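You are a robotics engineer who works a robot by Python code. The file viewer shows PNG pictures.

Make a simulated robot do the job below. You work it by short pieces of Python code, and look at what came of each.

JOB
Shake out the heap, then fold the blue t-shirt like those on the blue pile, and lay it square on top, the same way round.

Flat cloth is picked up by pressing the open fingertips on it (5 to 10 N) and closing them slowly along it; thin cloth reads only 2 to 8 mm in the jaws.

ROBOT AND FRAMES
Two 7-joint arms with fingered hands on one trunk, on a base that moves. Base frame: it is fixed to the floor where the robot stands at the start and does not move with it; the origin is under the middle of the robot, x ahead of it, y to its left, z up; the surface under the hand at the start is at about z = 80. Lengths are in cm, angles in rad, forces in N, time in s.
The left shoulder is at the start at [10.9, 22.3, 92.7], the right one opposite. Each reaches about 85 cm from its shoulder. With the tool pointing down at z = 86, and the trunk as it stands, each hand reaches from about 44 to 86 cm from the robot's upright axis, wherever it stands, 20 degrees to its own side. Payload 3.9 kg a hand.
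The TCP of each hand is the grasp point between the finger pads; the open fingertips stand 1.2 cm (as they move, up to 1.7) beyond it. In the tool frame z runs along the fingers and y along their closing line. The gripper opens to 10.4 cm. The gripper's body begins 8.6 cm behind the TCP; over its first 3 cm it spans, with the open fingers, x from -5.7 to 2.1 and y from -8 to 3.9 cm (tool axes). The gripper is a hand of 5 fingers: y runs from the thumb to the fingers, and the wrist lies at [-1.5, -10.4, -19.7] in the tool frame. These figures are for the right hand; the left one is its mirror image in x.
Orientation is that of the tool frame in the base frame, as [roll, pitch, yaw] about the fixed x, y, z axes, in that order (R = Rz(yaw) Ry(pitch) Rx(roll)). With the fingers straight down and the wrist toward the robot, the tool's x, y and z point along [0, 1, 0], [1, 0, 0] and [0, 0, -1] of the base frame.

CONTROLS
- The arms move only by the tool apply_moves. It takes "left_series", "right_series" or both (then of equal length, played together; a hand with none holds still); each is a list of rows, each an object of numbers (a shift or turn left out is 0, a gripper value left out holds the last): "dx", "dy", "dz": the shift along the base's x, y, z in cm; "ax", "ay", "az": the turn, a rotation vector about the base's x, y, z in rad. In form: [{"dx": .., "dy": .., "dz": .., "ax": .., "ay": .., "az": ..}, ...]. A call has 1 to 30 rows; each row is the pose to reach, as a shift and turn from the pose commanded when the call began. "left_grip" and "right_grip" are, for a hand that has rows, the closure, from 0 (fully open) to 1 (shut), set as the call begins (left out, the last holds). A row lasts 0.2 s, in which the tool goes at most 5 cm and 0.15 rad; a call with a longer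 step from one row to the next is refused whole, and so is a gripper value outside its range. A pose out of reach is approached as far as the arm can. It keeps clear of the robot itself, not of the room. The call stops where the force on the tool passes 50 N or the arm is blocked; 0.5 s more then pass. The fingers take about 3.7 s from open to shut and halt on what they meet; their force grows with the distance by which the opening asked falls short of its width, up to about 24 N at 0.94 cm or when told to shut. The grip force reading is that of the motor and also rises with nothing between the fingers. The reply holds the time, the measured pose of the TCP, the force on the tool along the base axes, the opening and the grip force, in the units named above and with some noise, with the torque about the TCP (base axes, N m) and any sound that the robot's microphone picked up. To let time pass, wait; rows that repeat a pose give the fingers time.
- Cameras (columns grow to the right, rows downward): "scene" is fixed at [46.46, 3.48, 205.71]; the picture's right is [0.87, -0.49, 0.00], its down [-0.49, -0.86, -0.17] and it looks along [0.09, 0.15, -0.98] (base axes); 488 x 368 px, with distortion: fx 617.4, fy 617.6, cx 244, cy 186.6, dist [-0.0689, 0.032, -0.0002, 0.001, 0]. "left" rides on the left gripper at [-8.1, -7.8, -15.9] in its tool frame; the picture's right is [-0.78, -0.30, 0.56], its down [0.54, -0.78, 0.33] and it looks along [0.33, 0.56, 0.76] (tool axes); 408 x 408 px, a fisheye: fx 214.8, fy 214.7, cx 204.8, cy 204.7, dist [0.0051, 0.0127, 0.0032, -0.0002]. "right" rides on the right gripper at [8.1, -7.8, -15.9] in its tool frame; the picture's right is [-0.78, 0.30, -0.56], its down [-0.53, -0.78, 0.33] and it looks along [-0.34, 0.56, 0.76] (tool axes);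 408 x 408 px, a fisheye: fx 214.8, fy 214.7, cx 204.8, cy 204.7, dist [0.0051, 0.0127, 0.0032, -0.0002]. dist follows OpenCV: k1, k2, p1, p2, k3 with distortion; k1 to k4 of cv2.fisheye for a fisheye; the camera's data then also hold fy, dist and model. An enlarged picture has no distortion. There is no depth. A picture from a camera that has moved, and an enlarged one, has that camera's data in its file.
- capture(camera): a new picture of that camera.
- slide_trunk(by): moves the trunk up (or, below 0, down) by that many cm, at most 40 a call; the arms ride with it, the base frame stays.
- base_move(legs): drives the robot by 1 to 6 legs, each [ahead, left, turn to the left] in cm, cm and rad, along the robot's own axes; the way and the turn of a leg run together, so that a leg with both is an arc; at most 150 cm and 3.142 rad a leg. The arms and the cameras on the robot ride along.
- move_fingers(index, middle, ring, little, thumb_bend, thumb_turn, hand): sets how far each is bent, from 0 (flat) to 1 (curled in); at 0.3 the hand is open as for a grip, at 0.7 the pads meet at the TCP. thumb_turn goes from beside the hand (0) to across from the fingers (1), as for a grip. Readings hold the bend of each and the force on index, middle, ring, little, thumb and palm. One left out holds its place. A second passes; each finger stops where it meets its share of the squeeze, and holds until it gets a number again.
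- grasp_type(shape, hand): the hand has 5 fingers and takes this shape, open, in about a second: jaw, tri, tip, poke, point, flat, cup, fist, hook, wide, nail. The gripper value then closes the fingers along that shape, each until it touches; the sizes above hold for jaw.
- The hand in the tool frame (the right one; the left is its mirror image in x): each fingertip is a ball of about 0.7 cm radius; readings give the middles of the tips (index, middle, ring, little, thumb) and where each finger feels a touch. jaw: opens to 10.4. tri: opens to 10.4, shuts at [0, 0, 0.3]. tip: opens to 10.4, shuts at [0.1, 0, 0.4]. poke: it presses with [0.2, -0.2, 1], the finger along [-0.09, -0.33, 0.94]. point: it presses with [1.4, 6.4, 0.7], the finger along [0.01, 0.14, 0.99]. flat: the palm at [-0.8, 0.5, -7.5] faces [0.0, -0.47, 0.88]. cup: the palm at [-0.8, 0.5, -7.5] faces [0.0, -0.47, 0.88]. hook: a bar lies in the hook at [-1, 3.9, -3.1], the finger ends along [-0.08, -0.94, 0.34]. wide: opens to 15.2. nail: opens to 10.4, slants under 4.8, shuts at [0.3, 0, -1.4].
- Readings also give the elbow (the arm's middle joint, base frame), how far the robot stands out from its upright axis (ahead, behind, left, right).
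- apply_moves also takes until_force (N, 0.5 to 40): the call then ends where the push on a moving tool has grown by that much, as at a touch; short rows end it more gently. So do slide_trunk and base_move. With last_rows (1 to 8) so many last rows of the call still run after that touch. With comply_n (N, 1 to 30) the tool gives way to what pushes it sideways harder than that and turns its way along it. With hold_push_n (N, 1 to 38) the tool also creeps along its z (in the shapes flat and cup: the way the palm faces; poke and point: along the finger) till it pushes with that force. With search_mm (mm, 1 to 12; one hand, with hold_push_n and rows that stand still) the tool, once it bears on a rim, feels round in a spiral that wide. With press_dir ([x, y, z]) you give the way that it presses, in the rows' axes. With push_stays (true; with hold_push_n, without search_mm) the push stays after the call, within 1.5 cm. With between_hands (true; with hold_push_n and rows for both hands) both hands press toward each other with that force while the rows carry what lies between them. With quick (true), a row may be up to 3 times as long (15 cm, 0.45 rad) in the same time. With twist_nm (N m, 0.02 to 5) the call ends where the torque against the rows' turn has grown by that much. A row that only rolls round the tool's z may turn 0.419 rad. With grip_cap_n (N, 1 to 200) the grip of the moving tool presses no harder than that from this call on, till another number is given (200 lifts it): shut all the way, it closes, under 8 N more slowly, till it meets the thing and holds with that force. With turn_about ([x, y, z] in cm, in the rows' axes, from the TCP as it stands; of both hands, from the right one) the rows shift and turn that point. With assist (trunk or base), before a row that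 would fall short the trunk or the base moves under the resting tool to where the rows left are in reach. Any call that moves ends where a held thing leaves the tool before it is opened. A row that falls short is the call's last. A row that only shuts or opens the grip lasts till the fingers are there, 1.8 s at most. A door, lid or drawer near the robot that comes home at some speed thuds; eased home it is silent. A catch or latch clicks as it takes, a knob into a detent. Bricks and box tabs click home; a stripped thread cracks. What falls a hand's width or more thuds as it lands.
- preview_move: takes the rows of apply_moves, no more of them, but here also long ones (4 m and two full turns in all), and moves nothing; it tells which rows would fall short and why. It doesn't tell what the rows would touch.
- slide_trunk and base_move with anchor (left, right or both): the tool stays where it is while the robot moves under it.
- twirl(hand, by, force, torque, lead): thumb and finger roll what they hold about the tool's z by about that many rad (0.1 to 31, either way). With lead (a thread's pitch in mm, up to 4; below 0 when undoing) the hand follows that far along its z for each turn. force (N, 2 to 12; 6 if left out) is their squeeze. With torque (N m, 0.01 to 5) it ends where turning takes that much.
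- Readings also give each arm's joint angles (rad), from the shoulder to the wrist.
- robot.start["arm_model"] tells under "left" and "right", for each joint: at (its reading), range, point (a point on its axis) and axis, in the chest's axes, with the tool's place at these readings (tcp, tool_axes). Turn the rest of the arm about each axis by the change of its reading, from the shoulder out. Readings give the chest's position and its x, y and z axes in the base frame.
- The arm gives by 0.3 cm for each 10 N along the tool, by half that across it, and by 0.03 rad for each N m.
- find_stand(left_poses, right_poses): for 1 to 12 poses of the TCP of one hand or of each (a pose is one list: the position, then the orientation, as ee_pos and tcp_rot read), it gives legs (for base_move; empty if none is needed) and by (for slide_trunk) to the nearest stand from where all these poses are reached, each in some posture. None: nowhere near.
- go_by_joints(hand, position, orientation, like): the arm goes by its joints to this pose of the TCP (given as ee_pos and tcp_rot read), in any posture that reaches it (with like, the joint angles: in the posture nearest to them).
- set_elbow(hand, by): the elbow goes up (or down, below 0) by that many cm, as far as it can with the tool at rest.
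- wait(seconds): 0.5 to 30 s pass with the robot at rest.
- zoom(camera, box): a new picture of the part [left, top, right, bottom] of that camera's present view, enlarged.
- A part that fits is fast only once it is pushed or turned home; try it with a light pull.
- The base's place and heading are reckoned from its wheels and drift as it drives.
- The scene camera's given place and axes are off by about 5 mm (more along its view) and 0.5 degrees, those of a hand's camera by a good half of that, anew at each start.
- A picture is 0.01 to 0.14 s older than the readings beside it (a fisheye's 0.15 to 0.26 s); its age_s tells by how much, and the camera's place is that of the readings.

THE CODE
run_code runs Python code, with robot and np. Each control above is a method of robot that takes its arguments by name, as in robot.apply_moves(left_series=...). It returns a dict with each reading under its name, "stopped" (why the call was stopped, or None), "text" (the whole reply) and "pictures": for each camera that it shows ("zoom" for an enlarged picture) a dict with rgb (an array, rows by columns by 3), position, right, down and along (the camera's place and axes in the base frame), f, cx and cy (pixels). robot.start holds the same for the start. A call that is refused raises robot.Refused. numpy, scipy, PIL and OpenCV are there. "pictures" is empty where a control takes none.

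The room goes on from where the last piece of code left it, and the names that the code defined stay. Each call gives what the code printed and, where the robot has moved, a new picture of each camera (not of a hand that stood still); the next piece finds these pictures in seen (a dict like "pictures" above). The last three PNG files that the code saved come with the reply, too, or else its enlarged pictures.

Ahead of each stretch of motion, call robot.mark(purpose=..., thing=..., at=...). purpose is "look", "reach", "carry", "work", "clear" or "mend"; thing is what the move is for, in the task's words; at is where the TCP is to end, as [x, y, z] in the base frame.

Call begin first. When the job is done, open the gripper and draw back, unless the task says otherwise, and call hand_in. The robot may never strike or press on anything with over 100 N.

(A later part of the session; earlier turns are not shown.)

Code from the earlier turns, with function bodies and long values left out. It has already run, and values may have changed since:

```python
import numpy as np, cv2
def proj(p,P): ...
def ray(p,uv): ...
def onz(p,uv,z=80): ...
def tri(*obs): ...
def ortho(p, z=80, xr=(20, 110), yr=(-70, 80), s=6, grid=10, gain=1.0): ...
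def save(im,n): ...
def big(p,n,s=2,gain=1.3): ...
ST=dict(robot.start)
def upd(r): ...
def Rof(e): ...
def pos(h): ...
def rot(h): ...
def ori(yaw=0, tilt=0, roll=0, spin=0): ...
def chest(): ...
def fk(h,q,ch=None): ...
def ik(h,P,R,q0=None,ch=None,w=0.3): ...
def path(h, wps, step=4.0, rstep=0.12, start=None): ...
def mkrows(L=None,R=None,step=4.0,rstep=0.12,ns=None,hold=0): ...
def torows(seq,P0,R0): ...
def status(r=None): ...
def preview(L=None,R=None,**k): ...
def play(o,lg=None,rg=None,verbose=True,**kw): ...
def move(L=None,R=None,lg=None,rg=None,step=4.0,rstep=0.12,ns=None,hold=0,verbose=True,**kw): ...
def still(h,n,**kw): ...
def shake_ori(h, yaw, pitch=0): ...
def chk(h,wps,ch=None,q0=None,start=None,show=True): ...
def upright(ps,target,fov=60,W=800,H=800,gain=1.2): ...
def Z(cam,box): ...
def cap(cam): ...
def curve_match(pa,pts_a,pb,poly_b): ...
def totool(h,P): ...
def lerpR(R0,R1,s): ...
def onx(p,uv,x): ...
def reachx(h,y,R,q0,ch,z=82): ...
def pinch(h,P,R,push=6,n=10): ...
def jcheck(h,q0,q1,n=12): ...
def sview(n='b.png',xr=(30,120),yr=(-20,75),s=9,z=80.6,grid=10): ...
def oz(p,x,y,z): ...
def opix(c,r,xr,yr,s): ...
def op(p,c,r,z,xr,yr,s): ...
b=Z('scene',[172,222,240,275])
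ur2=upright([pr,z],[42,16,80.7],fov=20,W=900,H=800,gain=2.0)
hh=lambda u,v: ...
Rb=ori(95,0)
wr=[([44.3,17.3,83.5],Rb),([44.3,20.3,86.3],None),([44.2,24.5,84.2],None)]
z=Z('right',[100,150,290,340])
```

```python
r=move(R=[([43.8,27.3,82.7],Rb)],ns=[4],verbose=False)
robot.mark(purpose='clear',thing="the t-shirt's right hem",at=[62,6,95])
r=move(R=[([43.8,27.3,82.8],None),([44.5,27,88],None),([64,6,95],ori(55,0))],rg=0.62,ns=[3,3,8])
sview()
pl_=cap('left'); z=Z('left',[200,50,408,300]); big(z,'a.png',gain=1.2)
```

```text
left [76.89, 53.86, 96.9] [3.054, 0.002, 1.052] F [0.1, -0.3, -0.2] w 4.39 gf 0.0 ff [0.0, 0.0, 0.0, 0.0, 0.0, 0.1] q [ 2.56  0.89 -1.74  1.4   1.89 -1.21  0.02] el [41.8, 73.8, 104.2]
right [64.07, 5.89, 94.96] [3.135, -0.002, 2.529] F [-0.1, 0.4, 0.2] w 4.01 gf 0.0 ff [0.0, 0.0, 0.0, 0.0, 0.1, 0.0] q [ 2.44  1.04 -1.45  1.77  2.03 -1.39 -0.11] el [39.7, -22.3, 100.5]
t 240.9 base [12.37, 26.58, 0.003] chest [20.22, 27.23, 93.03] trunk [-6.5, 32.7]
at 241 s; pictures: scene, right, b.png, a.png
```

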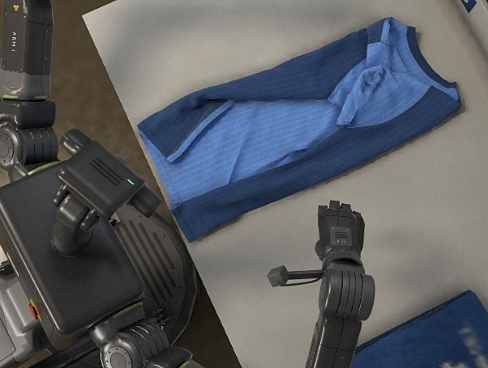

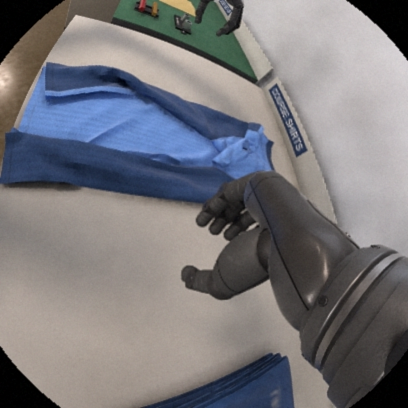

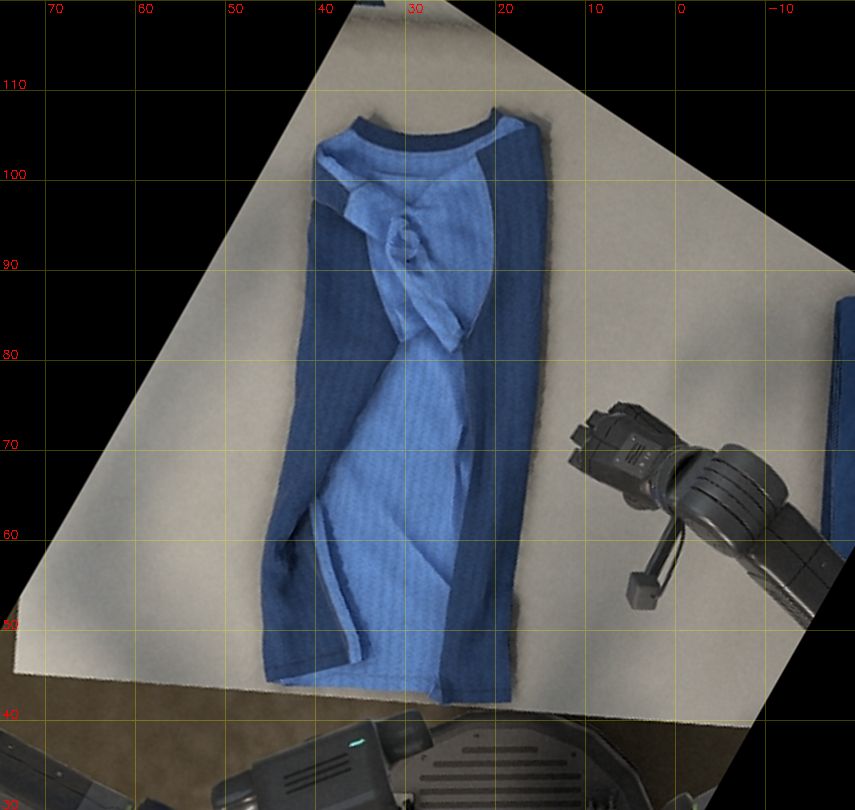

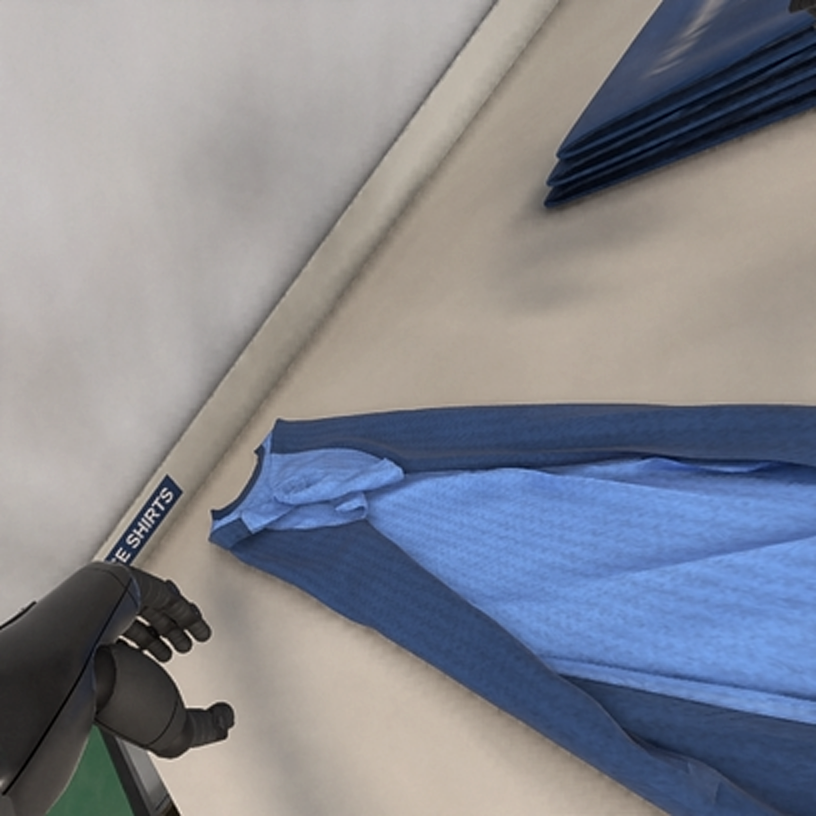

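```python
b=Z('scene',[120,100,240,255]); save(ortho(b,z=80.8,xr=(36,60),yr=(14,50),s=25,grid=2,gain=1.3),'a.png')
c0,C0=chest()
for d in ([0,0],[0,4],[-3,4]):
  for yw in (150,170):
    print(d,yw); ch=(c0+[d[0],d[1],0],C0)
    chk('right',[([44,22,88],ori(yw-5,0)),([43.5,22,81.3],None),([38.5,22.3,82.5],None)],ch=ch)
    chk('left',[([46,41,88],ori(-yw-5,0)),([45.3,41,81.3],None),([40,41.3,82.5],None)],ch=ch)
```

```text
[0, 0] 150
right 0 q [ 2.18  0.59 -1.28  2.06  2.48 -1.46 -0.93] err 0.0 0.0 elbow [ 51. -12.  99.] wrist [ 53.  17. 108.]
right 1 q [ 2.07  0.62 -1.37  2.17  2.34 -1.36 -0.96] err 0.0 0.0 elbow [ 51. -13.  95.] wrist [ 53.  17. 101.]
right 2 q [ 2.12  0.6  -1.33  2.31  2.37 -1.26 -0.82] err 0.0 0.0 elbow [ 51. -12.  97.] wrist [ 48.  18. 102.]
left 0 q [ 2.28  0.8  -1.42  2.03  2.6  -1.67 -1.3 ] err 0.0 0.0 elbow [ 46.  72. 100.] wrist [ 56.  44. 108.]
left 1 q [ 2.16  0.85 -1.49  2.15  2.46 -1.55 -1.35] err 0.0 0.0 elbow [46. 73. 97.] wrist [ 55.  44. 101.]
left 2 q [ 2.22  0.9  -1.45  2.32  2.54 -1.48 -1.24] err 0.0 0.0 elbow [45. 74. 98.] wrist [ 50.  44. 102.]
[0, 0] 170
right 0 q [ 2.15  0.46 -1.26  1.97  2.53 -1.64 -1.17] err 0.0 0.0 elbow [53. -8. 98.] wrist [ 54.  21. 108.]
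right 1 q [ 2.04  0.49 -1.35  2.08  2.39 -1.55 -1.21] err 0.0 0.0 elbow [53. -9. 95.] wrist [ 54.  21. 101.]
right 2 q [ 2.08  0.47 -1.31  2.21  2.43 -1.44 -1.08] err 0.0 0.0 elbow [53. -8. 96.] wrist [ 49.  21. 102.]
left 0 q [ 2.24  0.69 -1.38  1.99  2.61 -1.83 -1.51] err 0.0 0.0 elbow [ 49.  69. 100.] wrist [ 57.  40. 108.]
left 1 q [ 2.13  0.72 -1.45  2.11  2.46 -1.72 -1.55] err 0.0 0.0 elbow [49. 70. 97.] wrist [ 56.  40. 101.]
left 2 q [ 2.18  0.76 -1.41  2.27  2.55 -1.63 -1.44] err 0.0 0.0 elbow [48. 71. 98.] wrist [ 51.  41. 102.]
[0, 4] 150
right 0 q [ 2.2   0.72 -1.29  2.1   2.53 -1.51 -1.  ] err 0.0 0.0 elbow [ 49. -11.  99.] wrist [ 53.  17. 108.]
right 1 q [ 2.08  0.76 -1.37  2.21  2.38 -1.41 -1.04] err 0.0 0.0 elbow [ 49. -12.  95.] wrist [ 53.  17. 101.]
right 2 q [ 2.14  0.76 -1.33  2.36  2.43 -1.32 -0.91] err 0.0 0.0 elbow [ 48. -12.  97.] wrist [ 48.  18. 102.]
left 0 q [ 2.25  0.68 -1.39  2.    2.58 -1.61 -1.23] err 0.0 0.0 elbow [ 49.  73. 100.] wrist [ 56.  44. 108.]
left 1 q [ 2.14  0.71 -1.47  2.12  2.44 -1.49 -1.27] err 0.0 0.0 elbow [49. 73. 97.] wrist [ 55.  44. 101.]
left 2 q [ 2.19  0.75 -1.42  2.28  2.5  -1.41 -1.15] err 0.0 0.0 elbow [48. 74. 98.] wrist [ 50.  44. 102.]
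[0, 4] 170
right 0 q [ 2.17  0.59 -1.27  2.03  2.57 -1.68 -1.23] err 0.0 0.0 elbow [51. -8. 98.] wrist [ 54.  21. 108.]
right 1 q [ 2.05  0.63 -1.35  2.14  2.42 -1.58 -1.27] err 0.0 0.0 elbow [51. -9. 95.] wrist [ 54.  21. 101.]
right 2 q [ 2.1   0.62 -1.31  2.28  2.48 -1.48 -1.15] err 0.0 0.0 elbow [51. -9. 96.] wrist [ 49.  21. 102.]
left 0 q [ 2.22  0.56 -1.36  1.94  2.59 -1.78 -1.45] err 0.0 0.0 elbow [ 51.  69. 100.] wrist [ 57.  40. 108.]
left 1 q [ 2.11  0.59 -1.43  2.06  2.45 -1.67 -1.48] err 0.0 0.0 elbow [52. 70. 97.] wrist [ 56.  40. 101.]
left 2 q [ 2.15  0.61 -1.39  2.22  2.52 -1.58 -1.37] err 0.0 0.0 elbow [51. 71. 98.] wrist [ 51.  41. 102.]
[-3, 4] 150
right 0 q [ 2.17  0.69 -1.29  2.    2.5  -1.57 -1.05] err 0.0 0.0 elbow [ 46. -11.  98.] wrist [ 53.  17. 108.]
right 1 q [ 2.06  0.73 -1.37  2.11  2.36 -1.47 -1.1 ] err 0.0 0.0 elbow [ 46. -12.  95.] wrist [ 53.  17. 101.]
right 2 q [ 2.1   0.75 -1.34  2.26  2.41 -1.38 -0.97] err 0.0 0.0 elbow [ 46. -12.  96.] wrist [ 48.  18. 102.]
left 0 q [ 2.22  0.65 -1.39  1.9   2.54 -1.67 -1.28] err 0.0 0.0 elbow [ 47.  72. 100.] wrist [ 56.  44. 108.]
left 1 q [ 2.11  0.69 -1.46  2.01  2.41 -1.56 -1.32] err 0.0 0.0 elbow [47. 73. 96.] wrist [ 55.  44. 101.]
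left 2 q [ 2.16  0.73 -1.42  2.19  2.47 -1.48 -1.2 ] err 0.0 0.0 elbow [46. 74. 97.] wrist [ 50.  44. 102.]
[-3, 4] 170
right 0 q [ 2.15  0.57 -1.28  1.93  2.54 -1.75 -1.29] err 0.0 0.0 elbow [49. -7. 98.] wrist [ 54.  21. 108.]
right 1 q [ 2.03  0.61 -1.35  2.03  2.4  -1.65 -1.33] err 0.0 0.0 elbow [49. -8. 94.] wrist [ 54.  21. 101.]
right 2 q [ 2.07  0.62 -1.32  2.19  2.46 -1.56 -1.21] err 0.0 0.0 elbow [48. -9. 96.] wrist [ 49.  21. 102.]
left 0 q [ 2.2   0.54 -1.36  1.84  2.55 -1.85 -1.5 ] err 0.0 0.0 elbow [49. 68. 99.] wrist [ 57.  40. 108.]
left 1 q [ 2.08  0.57 -1.42  1.95  2.42 -1.74 -1.54] err 0.0 0.0 elbow [49. 69. 96.] wrist [ 56.  40. 101.]
left 2 q [ 2.12  0.6  -1.39  2.13  2.49 -1.65 -1.42] err 0.0 0.0 elbow [48. 70. 97.] wrist [ 51.  41. 102.]
at 241 s; pictures: a.png
```

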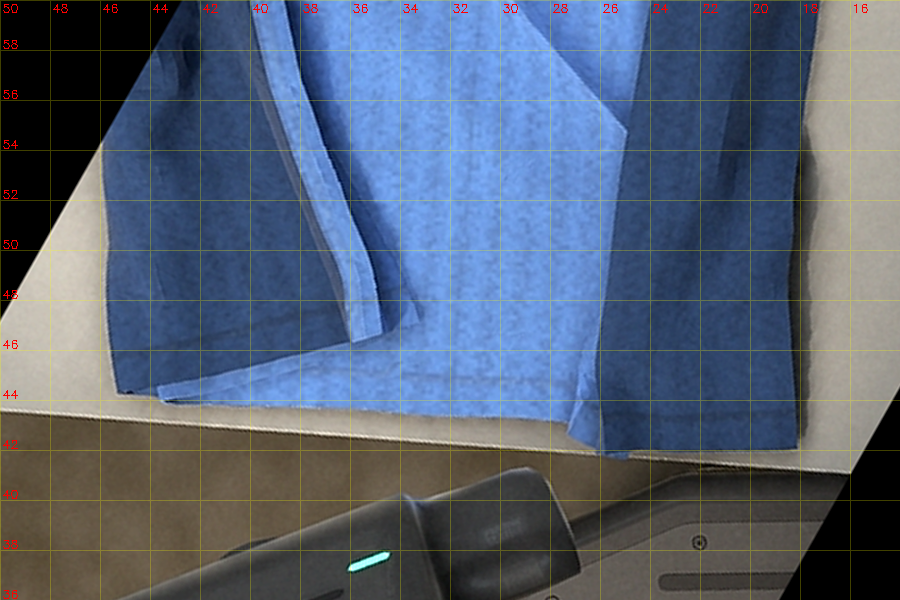

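```python
robot.mark(purpose='reach',thing="the t-shirt's hem, both ends",at=[43.4,21.3,81.4])
RLh=ori(-176,0); RRh=ori(174,0)
wl=[([58,46,94],ori(-110,0)),([45.3,42.2,87],RLh)]; wr=[([53,15,93],ori(115,0)),([43.5,21.3,87],RRh)]
chk('left',wl);chk('right',wr); preview(L=wl+[([45.2,42.2,81.4],None),([40,42.6,82.5],None)],R=wr+[([43.4,21.3,81.4],None),([38.2,21.7,82.5],None)])
```

```text
left 0 q [ 2.39  0.92 -1.48  1.66  2.47 -1.63 -0.96] err 0.0 0.0 elbow [ 43.  74. 101.] wrist [ 63.  55. 114.]
left 1 q [ 2.22  0.73 -1.38  2.04  2.6  -1.83 -1.53] err 0.0 0.0 elbow [48. 70. 99.] wrist [ 56.  41. 107.]
right 0 q [ 2.28  0.83 -1.3   1.86  2.44 -1.54 -0.77] err 0.0 0.0 elbow [ 46. -18. 100.] wrist [ 59.   6. 113.]
right 1 q [ 2.12  0.43 -1.25  1.98  2.53 -1.71 -1.27] err 0.0 0.0 elbow [54. -7. 97.] wrist [ 54.  22. 107.]
preview 26 rows: every row is in reach
left fingertips at the last pose, as now bent (base frame): [[37.0, 43.0, 82.1], [37.2, 41.3, 82.1], [37.2, 39.6, 82.4], [37.1, 38.2, 83.7], [43.0, 42.8, 82.2]]
right fingertips at the last pose, as now bent (base frame): [[35.5, 21.4, 82.1], [35.7, 23.1, 82.1], [35.7, 24.7, 82.5], [35.8, 26.2, 83.7], [41.0, 21.5, 82.2]]
at 241 s; pictures: scene
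```

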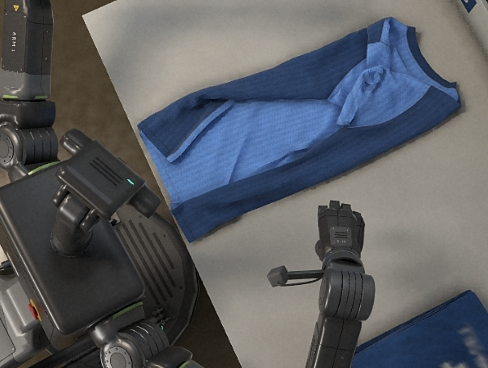

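```python
r=move(L=wl,R=wr,lg=0.72,rg=0.72,rstep=0.14,hold=0)
zl_=Z('left',[130,170,290,330]); zr_=Z('right',[110,170,270,330])
save(ortho(zl_,z=80.6,xr=(36,56),yr=(32,52),s=30,grid=2,gain=1.3),'a.png'); save(ortho(zr_,z=80.6,xr=(36,56),yr=(12,32),s=30,grid=2,gain=1.5),'b.png')
```

```text
left [45.31, 42.2, 87.0] [-3.138, -0.004, -1.503] F [0.0, -0.3, -0.1] w 2.93 gf 0.2 ff [0.0, 0.1, 0.0, 0.1, 0.0, 0.1] q [ 2.24  0.72 -1.38  2.05  2.61 -1.82 -1.52] el [48.2, 69.8, 99.3]
right [43.55, 21.45, 87.04] [-3.136, 0.002, -1.675] F [0.2, 0.4, 0.2] w 2.79 gf 0.0 ff [0.1, 0.0, 0.1, 0.1, 0.0, 0.1] q [ 2.14  0.44 -1.26  1.99  2.54 -1.7  -1.27] el [53.5, -7.2, 98.0]
t 245.4 base [12.37, 26.58, 0.003] chest [20.29, 27.27, 92.89] trunk [-6.5, 32.7]
at 245 s; pictures: scene, right, left, a.png, b.png
```

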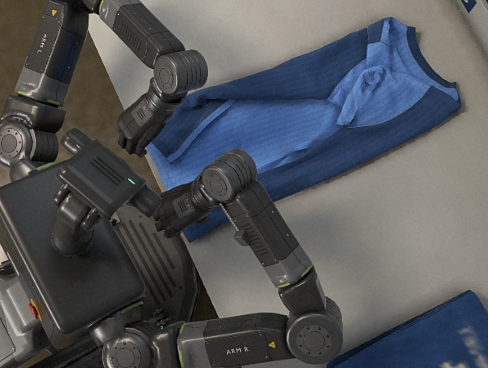

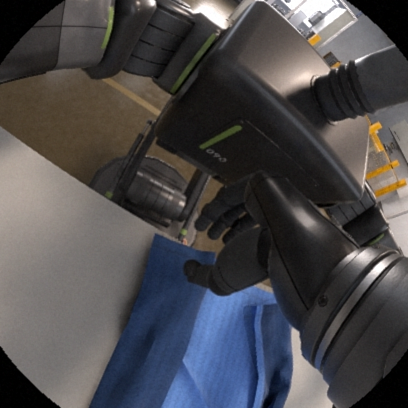

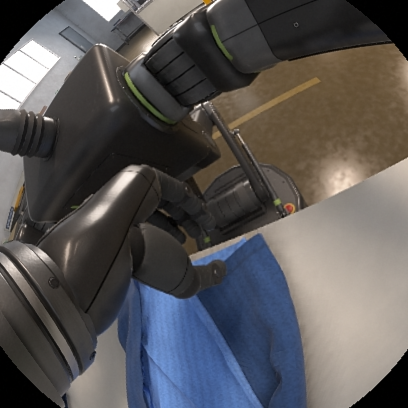

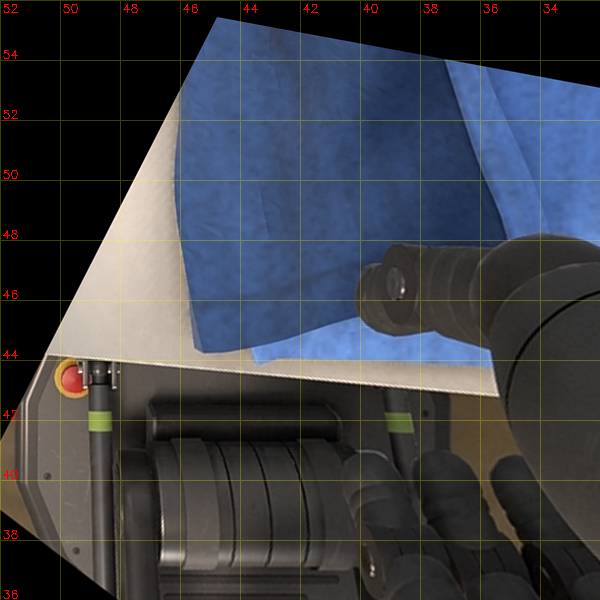

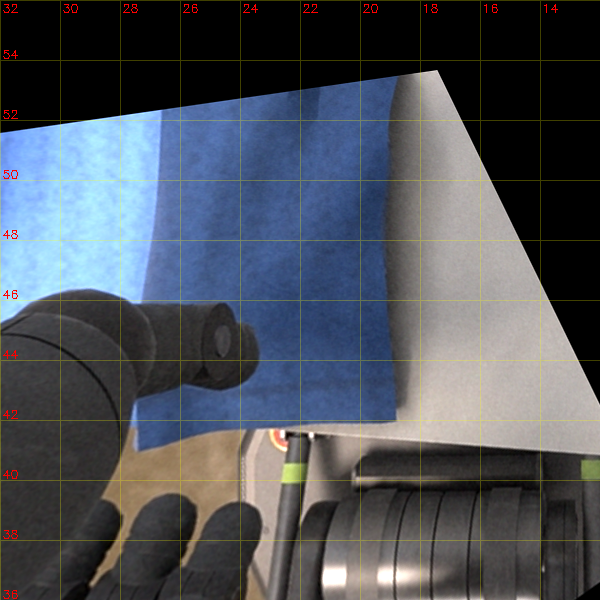

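```python
def pinch2(PL,RL,PR,RR,push=4,n=7,above=1.2):
    r=move(L=[([PL[0],PL[1],PL[2]+above],RL)],R=[([PR[0],PR[1],PR[2]+above],RR)],step=2.5,verbose=False)
    r=move(L=[([PL[0],PL[1],PL[2]-1],RL)],R=[([PR[0],PR[1],PR[2]-1],RR)],step=0.5,until_force=3,verbose=False); print('touch',ST['left_ee_pos'],ST['right_ee_pos'],r['stopped'])
    z=[dict(dx=0.)]
    r=upd(robot.apply_moves(left_series=z*2,right_series=z*2,hold_push_n=push)); print('press',ST['left_ee_pos'],ST['left_ft_force'],ST['right_ee_pos'],ST['right_ft_force'])
    r=upd(robot.apply_moves(left_series=z*n,right_series=z*n,left_grip=1.0,right_grip=1.0,hold_push_n=push)); status(r)
    return r
r=pinch2([45.4,42.3,81.45],RLh,[43.7,21.8,81.45],RRh)
zl_=Z('left',[140,180,280,320]); zr_=Z('right',[120,180,260,320]); big(zl_,'a.png',gain=1.4); big(zr_,'b.png',gain=1.6)
```

```text
touch [45.43, 42.27, 81.53] [43.71, 21.79, 81.39] stopped in row 5 (left hand): the force on the tool changed by as much as was asked; the commanded pose now lies on the row's line, as far along as the tool got
press [45.41, 42.26, 81.5] [0.6, 0.4, 2.5] [43.71, 21.79, 81.35] [-0.4, 0.1, 2.9]
left [45.4, 42.32, 81.46] [3.14, 0.0, -1.501] F [1.0, -1.5, 3.6] w 0.0 gf 23.2 ff [0.1, 0.1, 0.1, 0.1, 0.0, 0.1] q [ 2.12  0.75 -1.43  2.12  2.47 -1.76 -1.57] el [48.4, 70.5, 96.3]
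right [43.74, 21.84, 81.44] [-3.14, 0.0, -1.679] F [1.5, 1.6, 3.9] w 0.0 gf 24.4 ff [0.1, 0.1, 0.0, 0.0, 0.0, 0.1] q [ 2.03  0.44 -1.33  2.05  2.4  -1.64 -1.31] el [53.9, -7.4, 94.7]
t 251.9 base [12.38, 26.58, 0.003] chest [20.18, 27.27, 93.07] trunk [-6.6, 32.6]
at 253 s; pictures: scene, right, left, a.png, b.png
```

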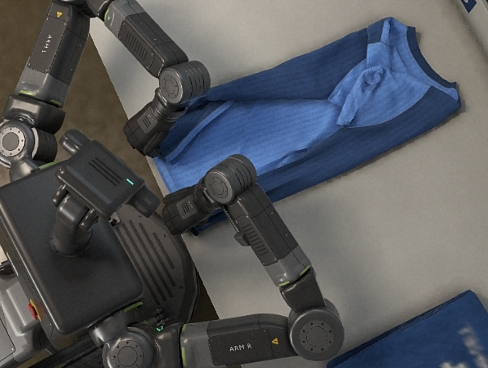

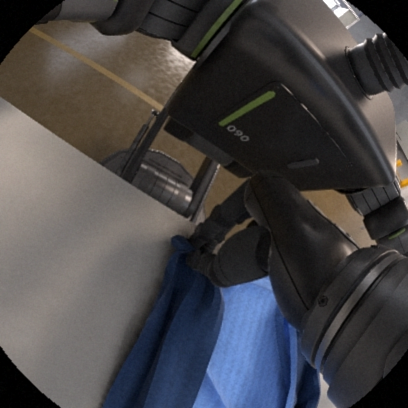

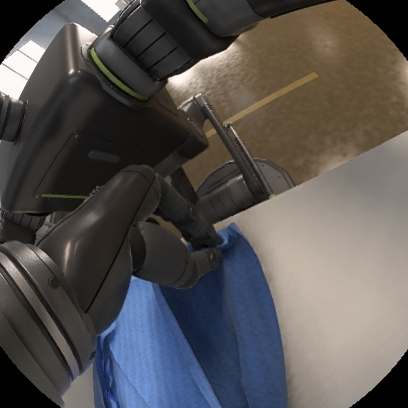

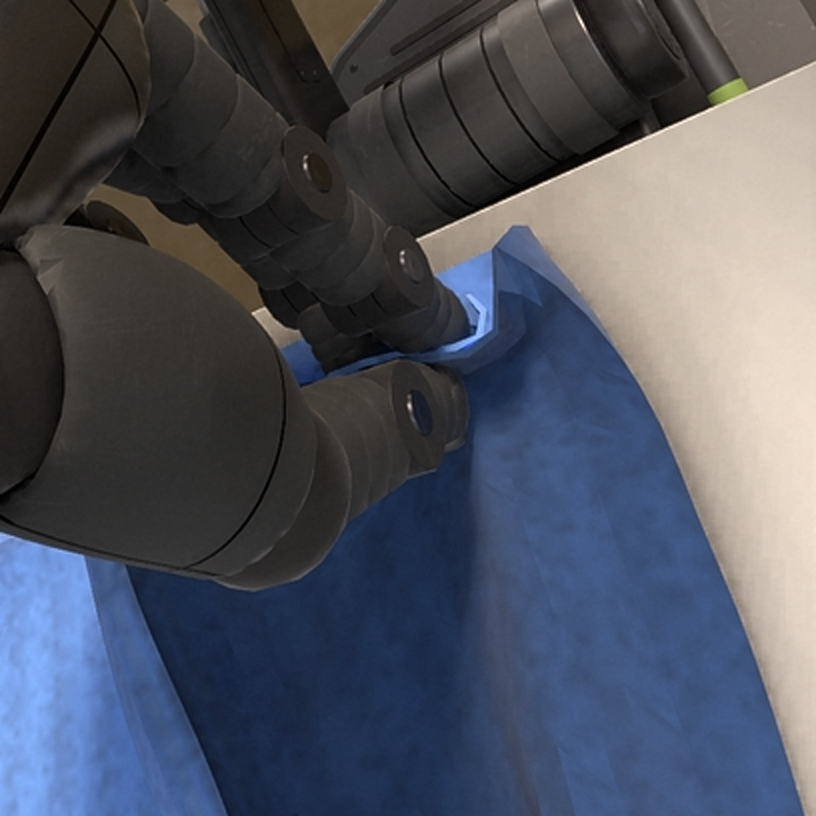

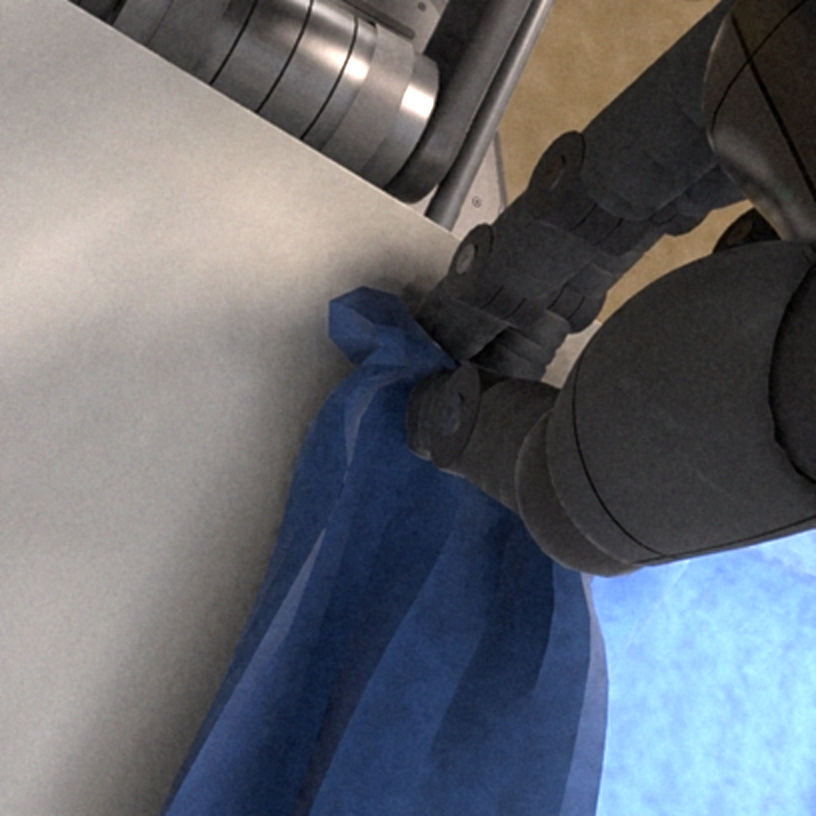

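```python
robot.mark(purpose='work',thing="the t-shirt: slide it so the hem overhangs",at=[39,22,82])
r=move(L=[([45,42.5,82.2],RLh),([40.5,43,82.1],None)],R=[([43.3,21.7,82.2],RRh),([38.8,22,82.1],None)],ns=[2,5],hold=1)
sview()
zl_=Z('left',[120,160,300,340]); zr_=Z('right',[100,160,280,340]); big(zl_,'a.png',gain=1.4); big(zr_,'c.png',gain=1.6)
```

```text
left [40.49, 42.99, 82.0] [3.14, 0.0, -1.501] F [0.7, -0.5, -0.2] w 0.0 gf 24.0 ff [0.0, 0.0, 0.0, 0.0, 0.1, 0.0] q [ 2.13  0.8  -1.38  2.28  2.54 -1.69 -1.46] el [47.2, 71.8, 96.6]
right [38.77, 21.99, 81.95] [-3.142, 0.0, -1.67] F [1.3, 0.7, 0.0] w 0.0 gf 24.4 ff [0.1, 0.0, 0.0, 0.0, 0.0, 0.0] q [ 2.05  0.43 -1.3   2.19  2.44 -1.53 -1.19] el [54.1, -6.8, 95.6]
t 254.7 base [12.38, 26.58, 0.003] chest [20.2, 27.28, 93.07] trunk [-6.6, 32.6]
at 255 s; pictures: scene, right, left, b.png, a.png, c.png
```

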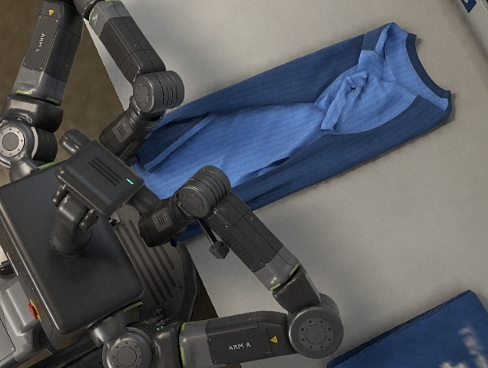

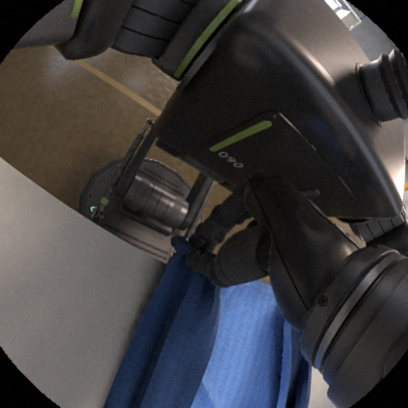

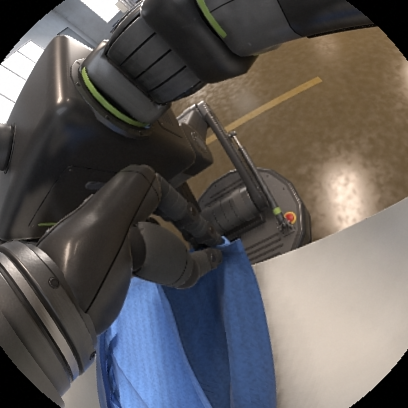

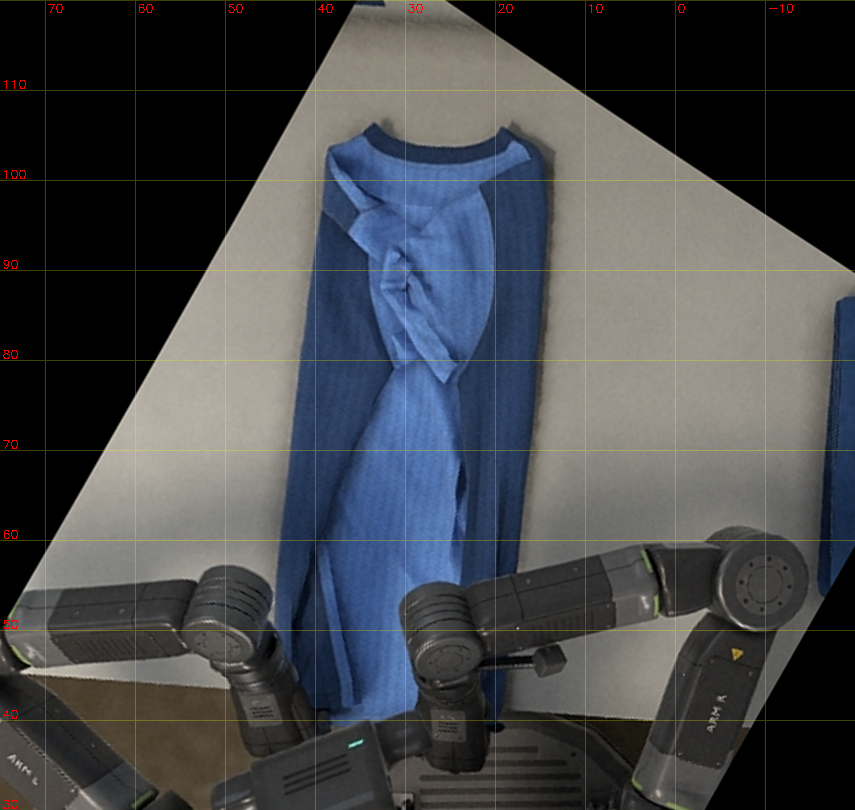

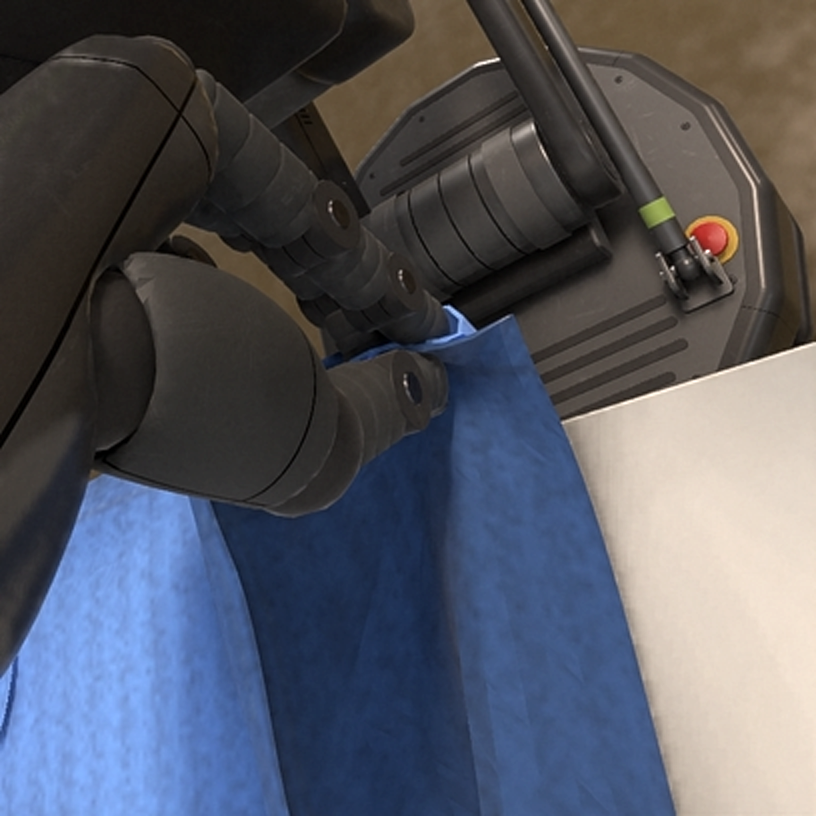

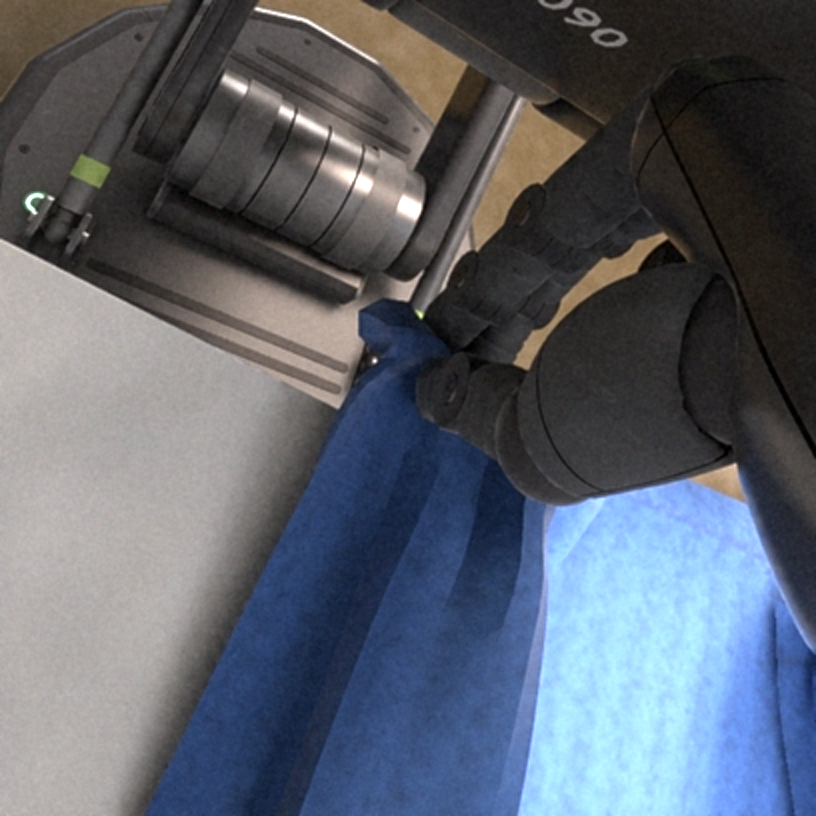

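```python
r=move(L=[([39.5,43.3,81.9],RLh)],R=[([37.9,21.8,81.9],RRh)],ns=[2],verbose=False)
robot.mark(purpose='reach',thing="the t-shirt's shoulders",at=[101,17,82])
r=move(L=[([39.5,43.3,82.0],None),([40.5,44,88],None)],R=[([37.9,21.8,82.0],None),([39,21,88],None)],lg=0.62,rg=0.62,ns=[4,3],verbose=False)
wl=[([58,50,96],ori(-100,0)),([80,47,97],ori(-25,5))]; wr=[([56,11,96],ori(100,0)),([78,9,97],ori(15,5))]
chk('left',wl);chk('right',wr)
r=move(L=wl,R=wr,rstep=0.14)
sview()
b=Z('scene',[120,100,240,255]); save(ortho(b,z=80.5,xr=(32,56),yr=(14,50),s=25,grid=2,gain=1.3),'a.png')
b=Z('scene',[330,0,488,150]); save(ortho(b,z=81.5,xr=(84,110),yr=(8,44),s=25,grid=2,gain=1.3),'c.png')
```

```text
left 0 q [ 2.41  1.01 -1.44  1.64  2.43 -1.67 -0.85] err 0.0 0.0 elbow [ 40.  76. 101.] wrist [ 61.  60. 116.]
left 1 q [ 2.52  0.7  -1.73  1.33  1.79 -1.17  0.22] err 0.0 0.0 elbow [ 46.  69. 106.] wrist [ 70.  53. 116.]
right 0 q [ 2.33  0.91 -1.29  1.77  2.38 -1.58 -0.64] err 0.0 0.0 elbow [ 43. -20. 100.] wrist [ 59.   1. 116.]
right 1 q [ 2.49  0.71 -1.63  1.48  1.59 -1.27  0.55] err 0.0 0.0 elbow [ 46. -15. 105.] wrist [ 67.   4. 116.]
left [80.05, 46.9, 96.96] [3.06, 0.004, 1.136] F [0.1, -0.6, 0.0] w 3.95 gf 0.1 ff [0.0, 0.0, 0.0, 0.0, 0.0, 0.0] q [ 2.53  0.7  -1.74  1.34  1.8  -1.17  0.23] el [45.6, 69.3, 106.0]
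right [78.0, 8.95, 97.0] [3.052, 0.0, 1.836] F [-0.2, 0.2, -0.2] w 4.01 gf 0.1 ff [0.0, 0.0, 0.0, 0.1, 0.1, 0.0] q [ 2.5   0.72 -1.62  1.49  1.58 -1.28  0.55] el [45.8, -15.3, 105.1]
t 264.1 base [12.38, 26.58, 0.003] chest [20.28, 27.23, 93.02] trunk [-6.6, 32.6]
at 264 s; pictures: scene, right, left, b.png, a.png, c.png
```

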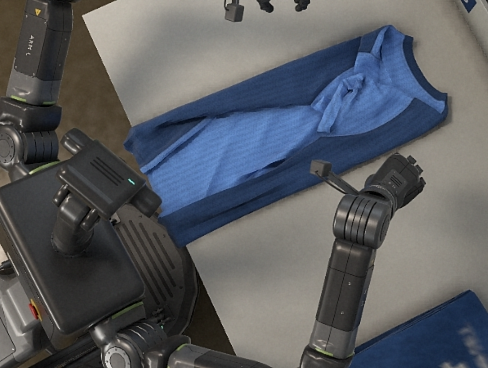

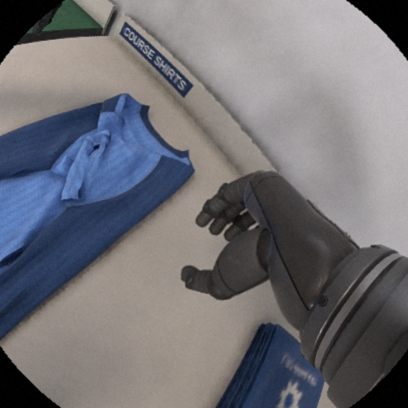

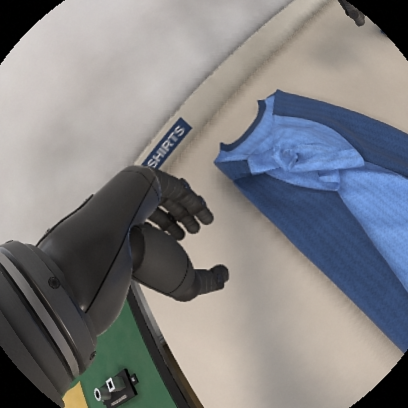

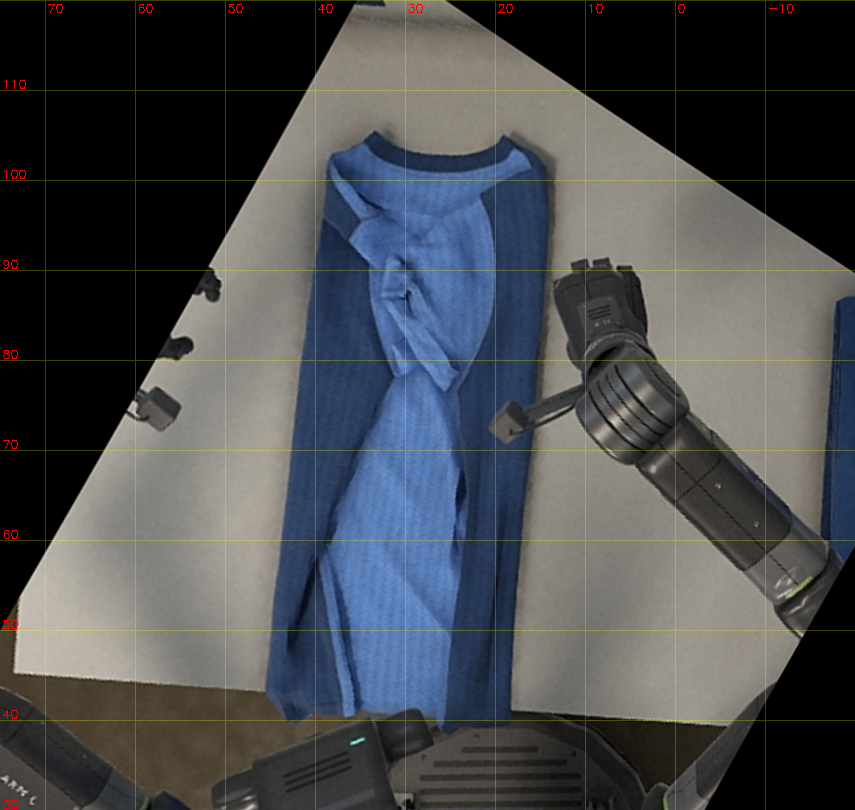

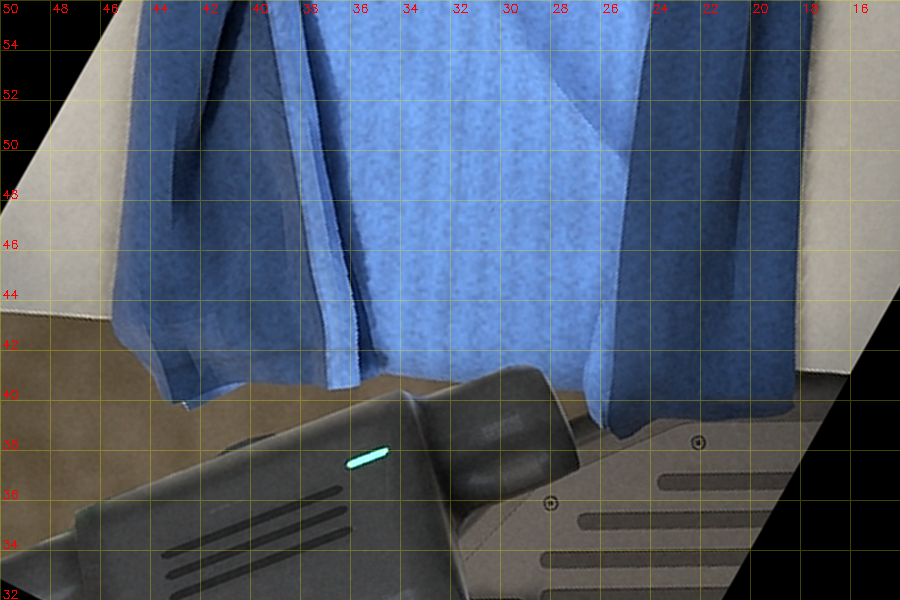

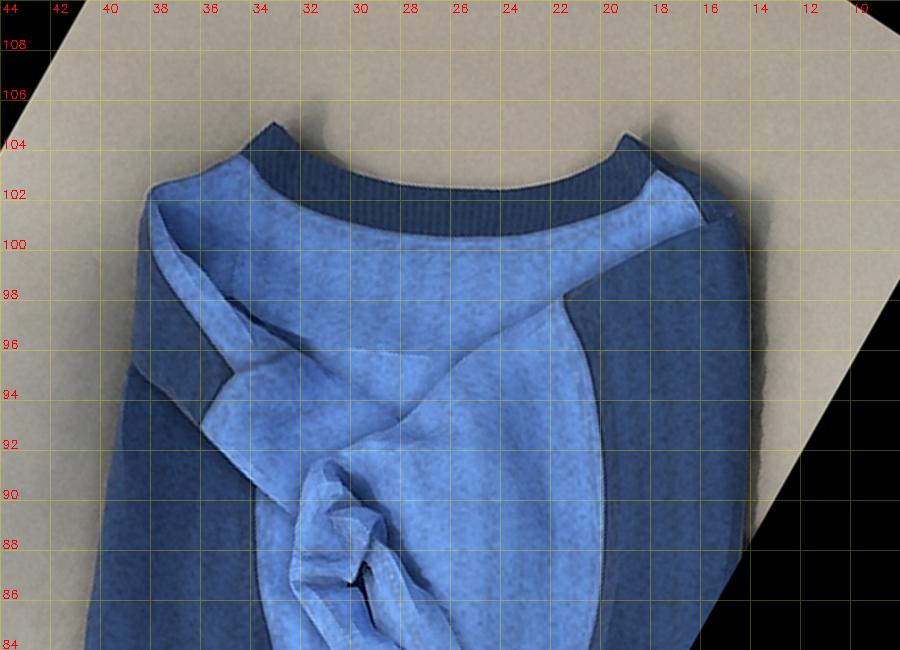

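```python
r=upd(robot.base_move(legs=[[9.5,0,0]])); status(r)
RLs=ori(-22,0); RRs=ori(14,0)
wl=[([100.6,36.9,87],RLs)]; wr=[([100.6,16.7,87],RRs)]
chk('left',wl+[([100.6,36.9,81.4],None)]);chk('right',wr+[([100.6,16.7,81.4],None)]); preview(L=wl+[([100.6,36.9,81.4],None)],R=wr+[([100.6,16.7,81.4],None)])
```

```text
left [89.53, 46.84, 96.99] [3.058, 0.002, 1.134] F [0.0, -0.5, -0.1] w 3.95 gf 0.0 ff [0.0, 0.0, 0.0, 0.0, 0.0, 0.1] q [ 2.53  0.7  -1.74  1.34  1.8  -1.17  0.23] el [55.1, 69.3, 106.0]
right [87.46, 8.93, 97.07] [3.054, 0.0, 1.834] F [0.0, 0.2, -0.1] w 3.99 gf 0.0 ff [0.0, 0.0, 0.0, 0.0, 0.0, 0.0] q [ 2.5   0.72 -1.62  1.49  1.59 -1.28  0.55] el [55.3, -15.3, 105.2]
t 266.0 base [21.87, 26.98, -0.003] chest [29.79, 27.19, 93.04] trunk [-6.5, 32.6]
left 0 q [ 2.26  0.21 -1.77  0.7   1.8  -1.08  0.11] err 0.0 0.0 elbow [ 64.  54. 101.] wrist [ 91.  42. 107.]
left 1 q [ 2.2   0.26 -1.8   0.81  1.75 -0.98  0.18] err 0.0 0.0 elbow [65. 56. 99.] wrist [ 91.  42. 101.]
right 0 q [ 2.23  0.23 -1.66  0.76  1.59 -1.14  0.32] err 0.0 0.0 elbow [ 64.  -1. 101.] wrist [ 91.  13. 107.]
right 1 q [ 2.16  0.28 -1.7   0.87  1.53 -1.05  0.39] err 0.0 0.0 elbow [65. -2. 98.] wrist [ 91.  13. 101.]
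preview 7 rows: every row is in reach
left fingertips at the last pose, as now bent (base frame): [[102.9, 35.4, 81.0], [103.5, 36.9, 81.0], [104.1, 38.4, 81.4], [104.9, 39.8, 82.6], [98.0, 38.0, 81.1]]
right fingertips at the last pose, as now bent (base frame): [[103.1, 17.9, 81.0], [103.5, 16.3, 81.0], [103.9, 14.6, 81.4], [104.5, 13.2, 82.6], [97.9, 16.0, 81.1]]
at 266 s; pictures: scene, right, left
```

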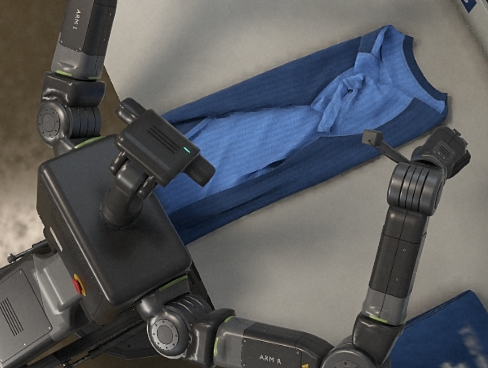

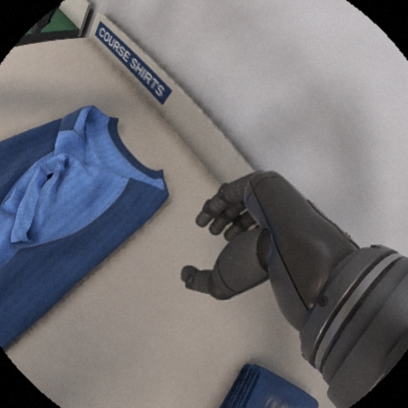

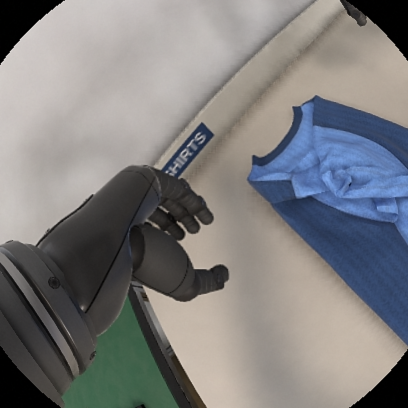

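```python
RLs=ori(-16,0); RRs=ori(13,0)
wl=[([101.2,36.6,86.5],RLs)]; wr=[([101.2,16.7,86.5],RRs)]
r=move(L=wl,R=wr,lg=0.48,rg=0.48,ns=[7],hold=0)
zl_=Z('left',[140,160,310,330]); zr_=Z('right',[100,160,270,330])
save(ortho(zl_,z=81.5,xr=(90,110),yr=(26,46),s=35,grid=2,gain=1.3),'a.png'); save(ortho(zr_,z=81.5,xr=(90,110),yr=(7,27),s=35,grid=2,gain=1.5),'b.png')
```

```text
left [101.26, 36.63, 86.48] [-3.138, 0.002, 1.29] F [0.1, -0.2, -0.3] w 5.21 gf 0.0 ff [0.0, 0.0, 0.0, 0.0, 0.1, 0.0] q [ 2.26  0.19 -1.77  0.7   1.73 -1.09  0.25] el [64.2, 53.7, 101.5]
right [101.25, 16.72, 86.43] [-3.142, -0.002, 1.8] F [0.3, 0.6, 0.2] w 5.22 gf 0.0 ff [0.0, 0.0, 0.0, 0.1, 0.2, 0.0] q [ 2.23  0.22 -1.66  0.75  1.58 -1.13  0.33] el [64.3, -0.4, 100.6]
t 268.1 base [21.86, 26.99, -0.003] chest [29.91, 27.19, 93.03] trunk [-6.5, 32.6]
at 268 s; pictures: scene, right, left, a.png, b.png
```

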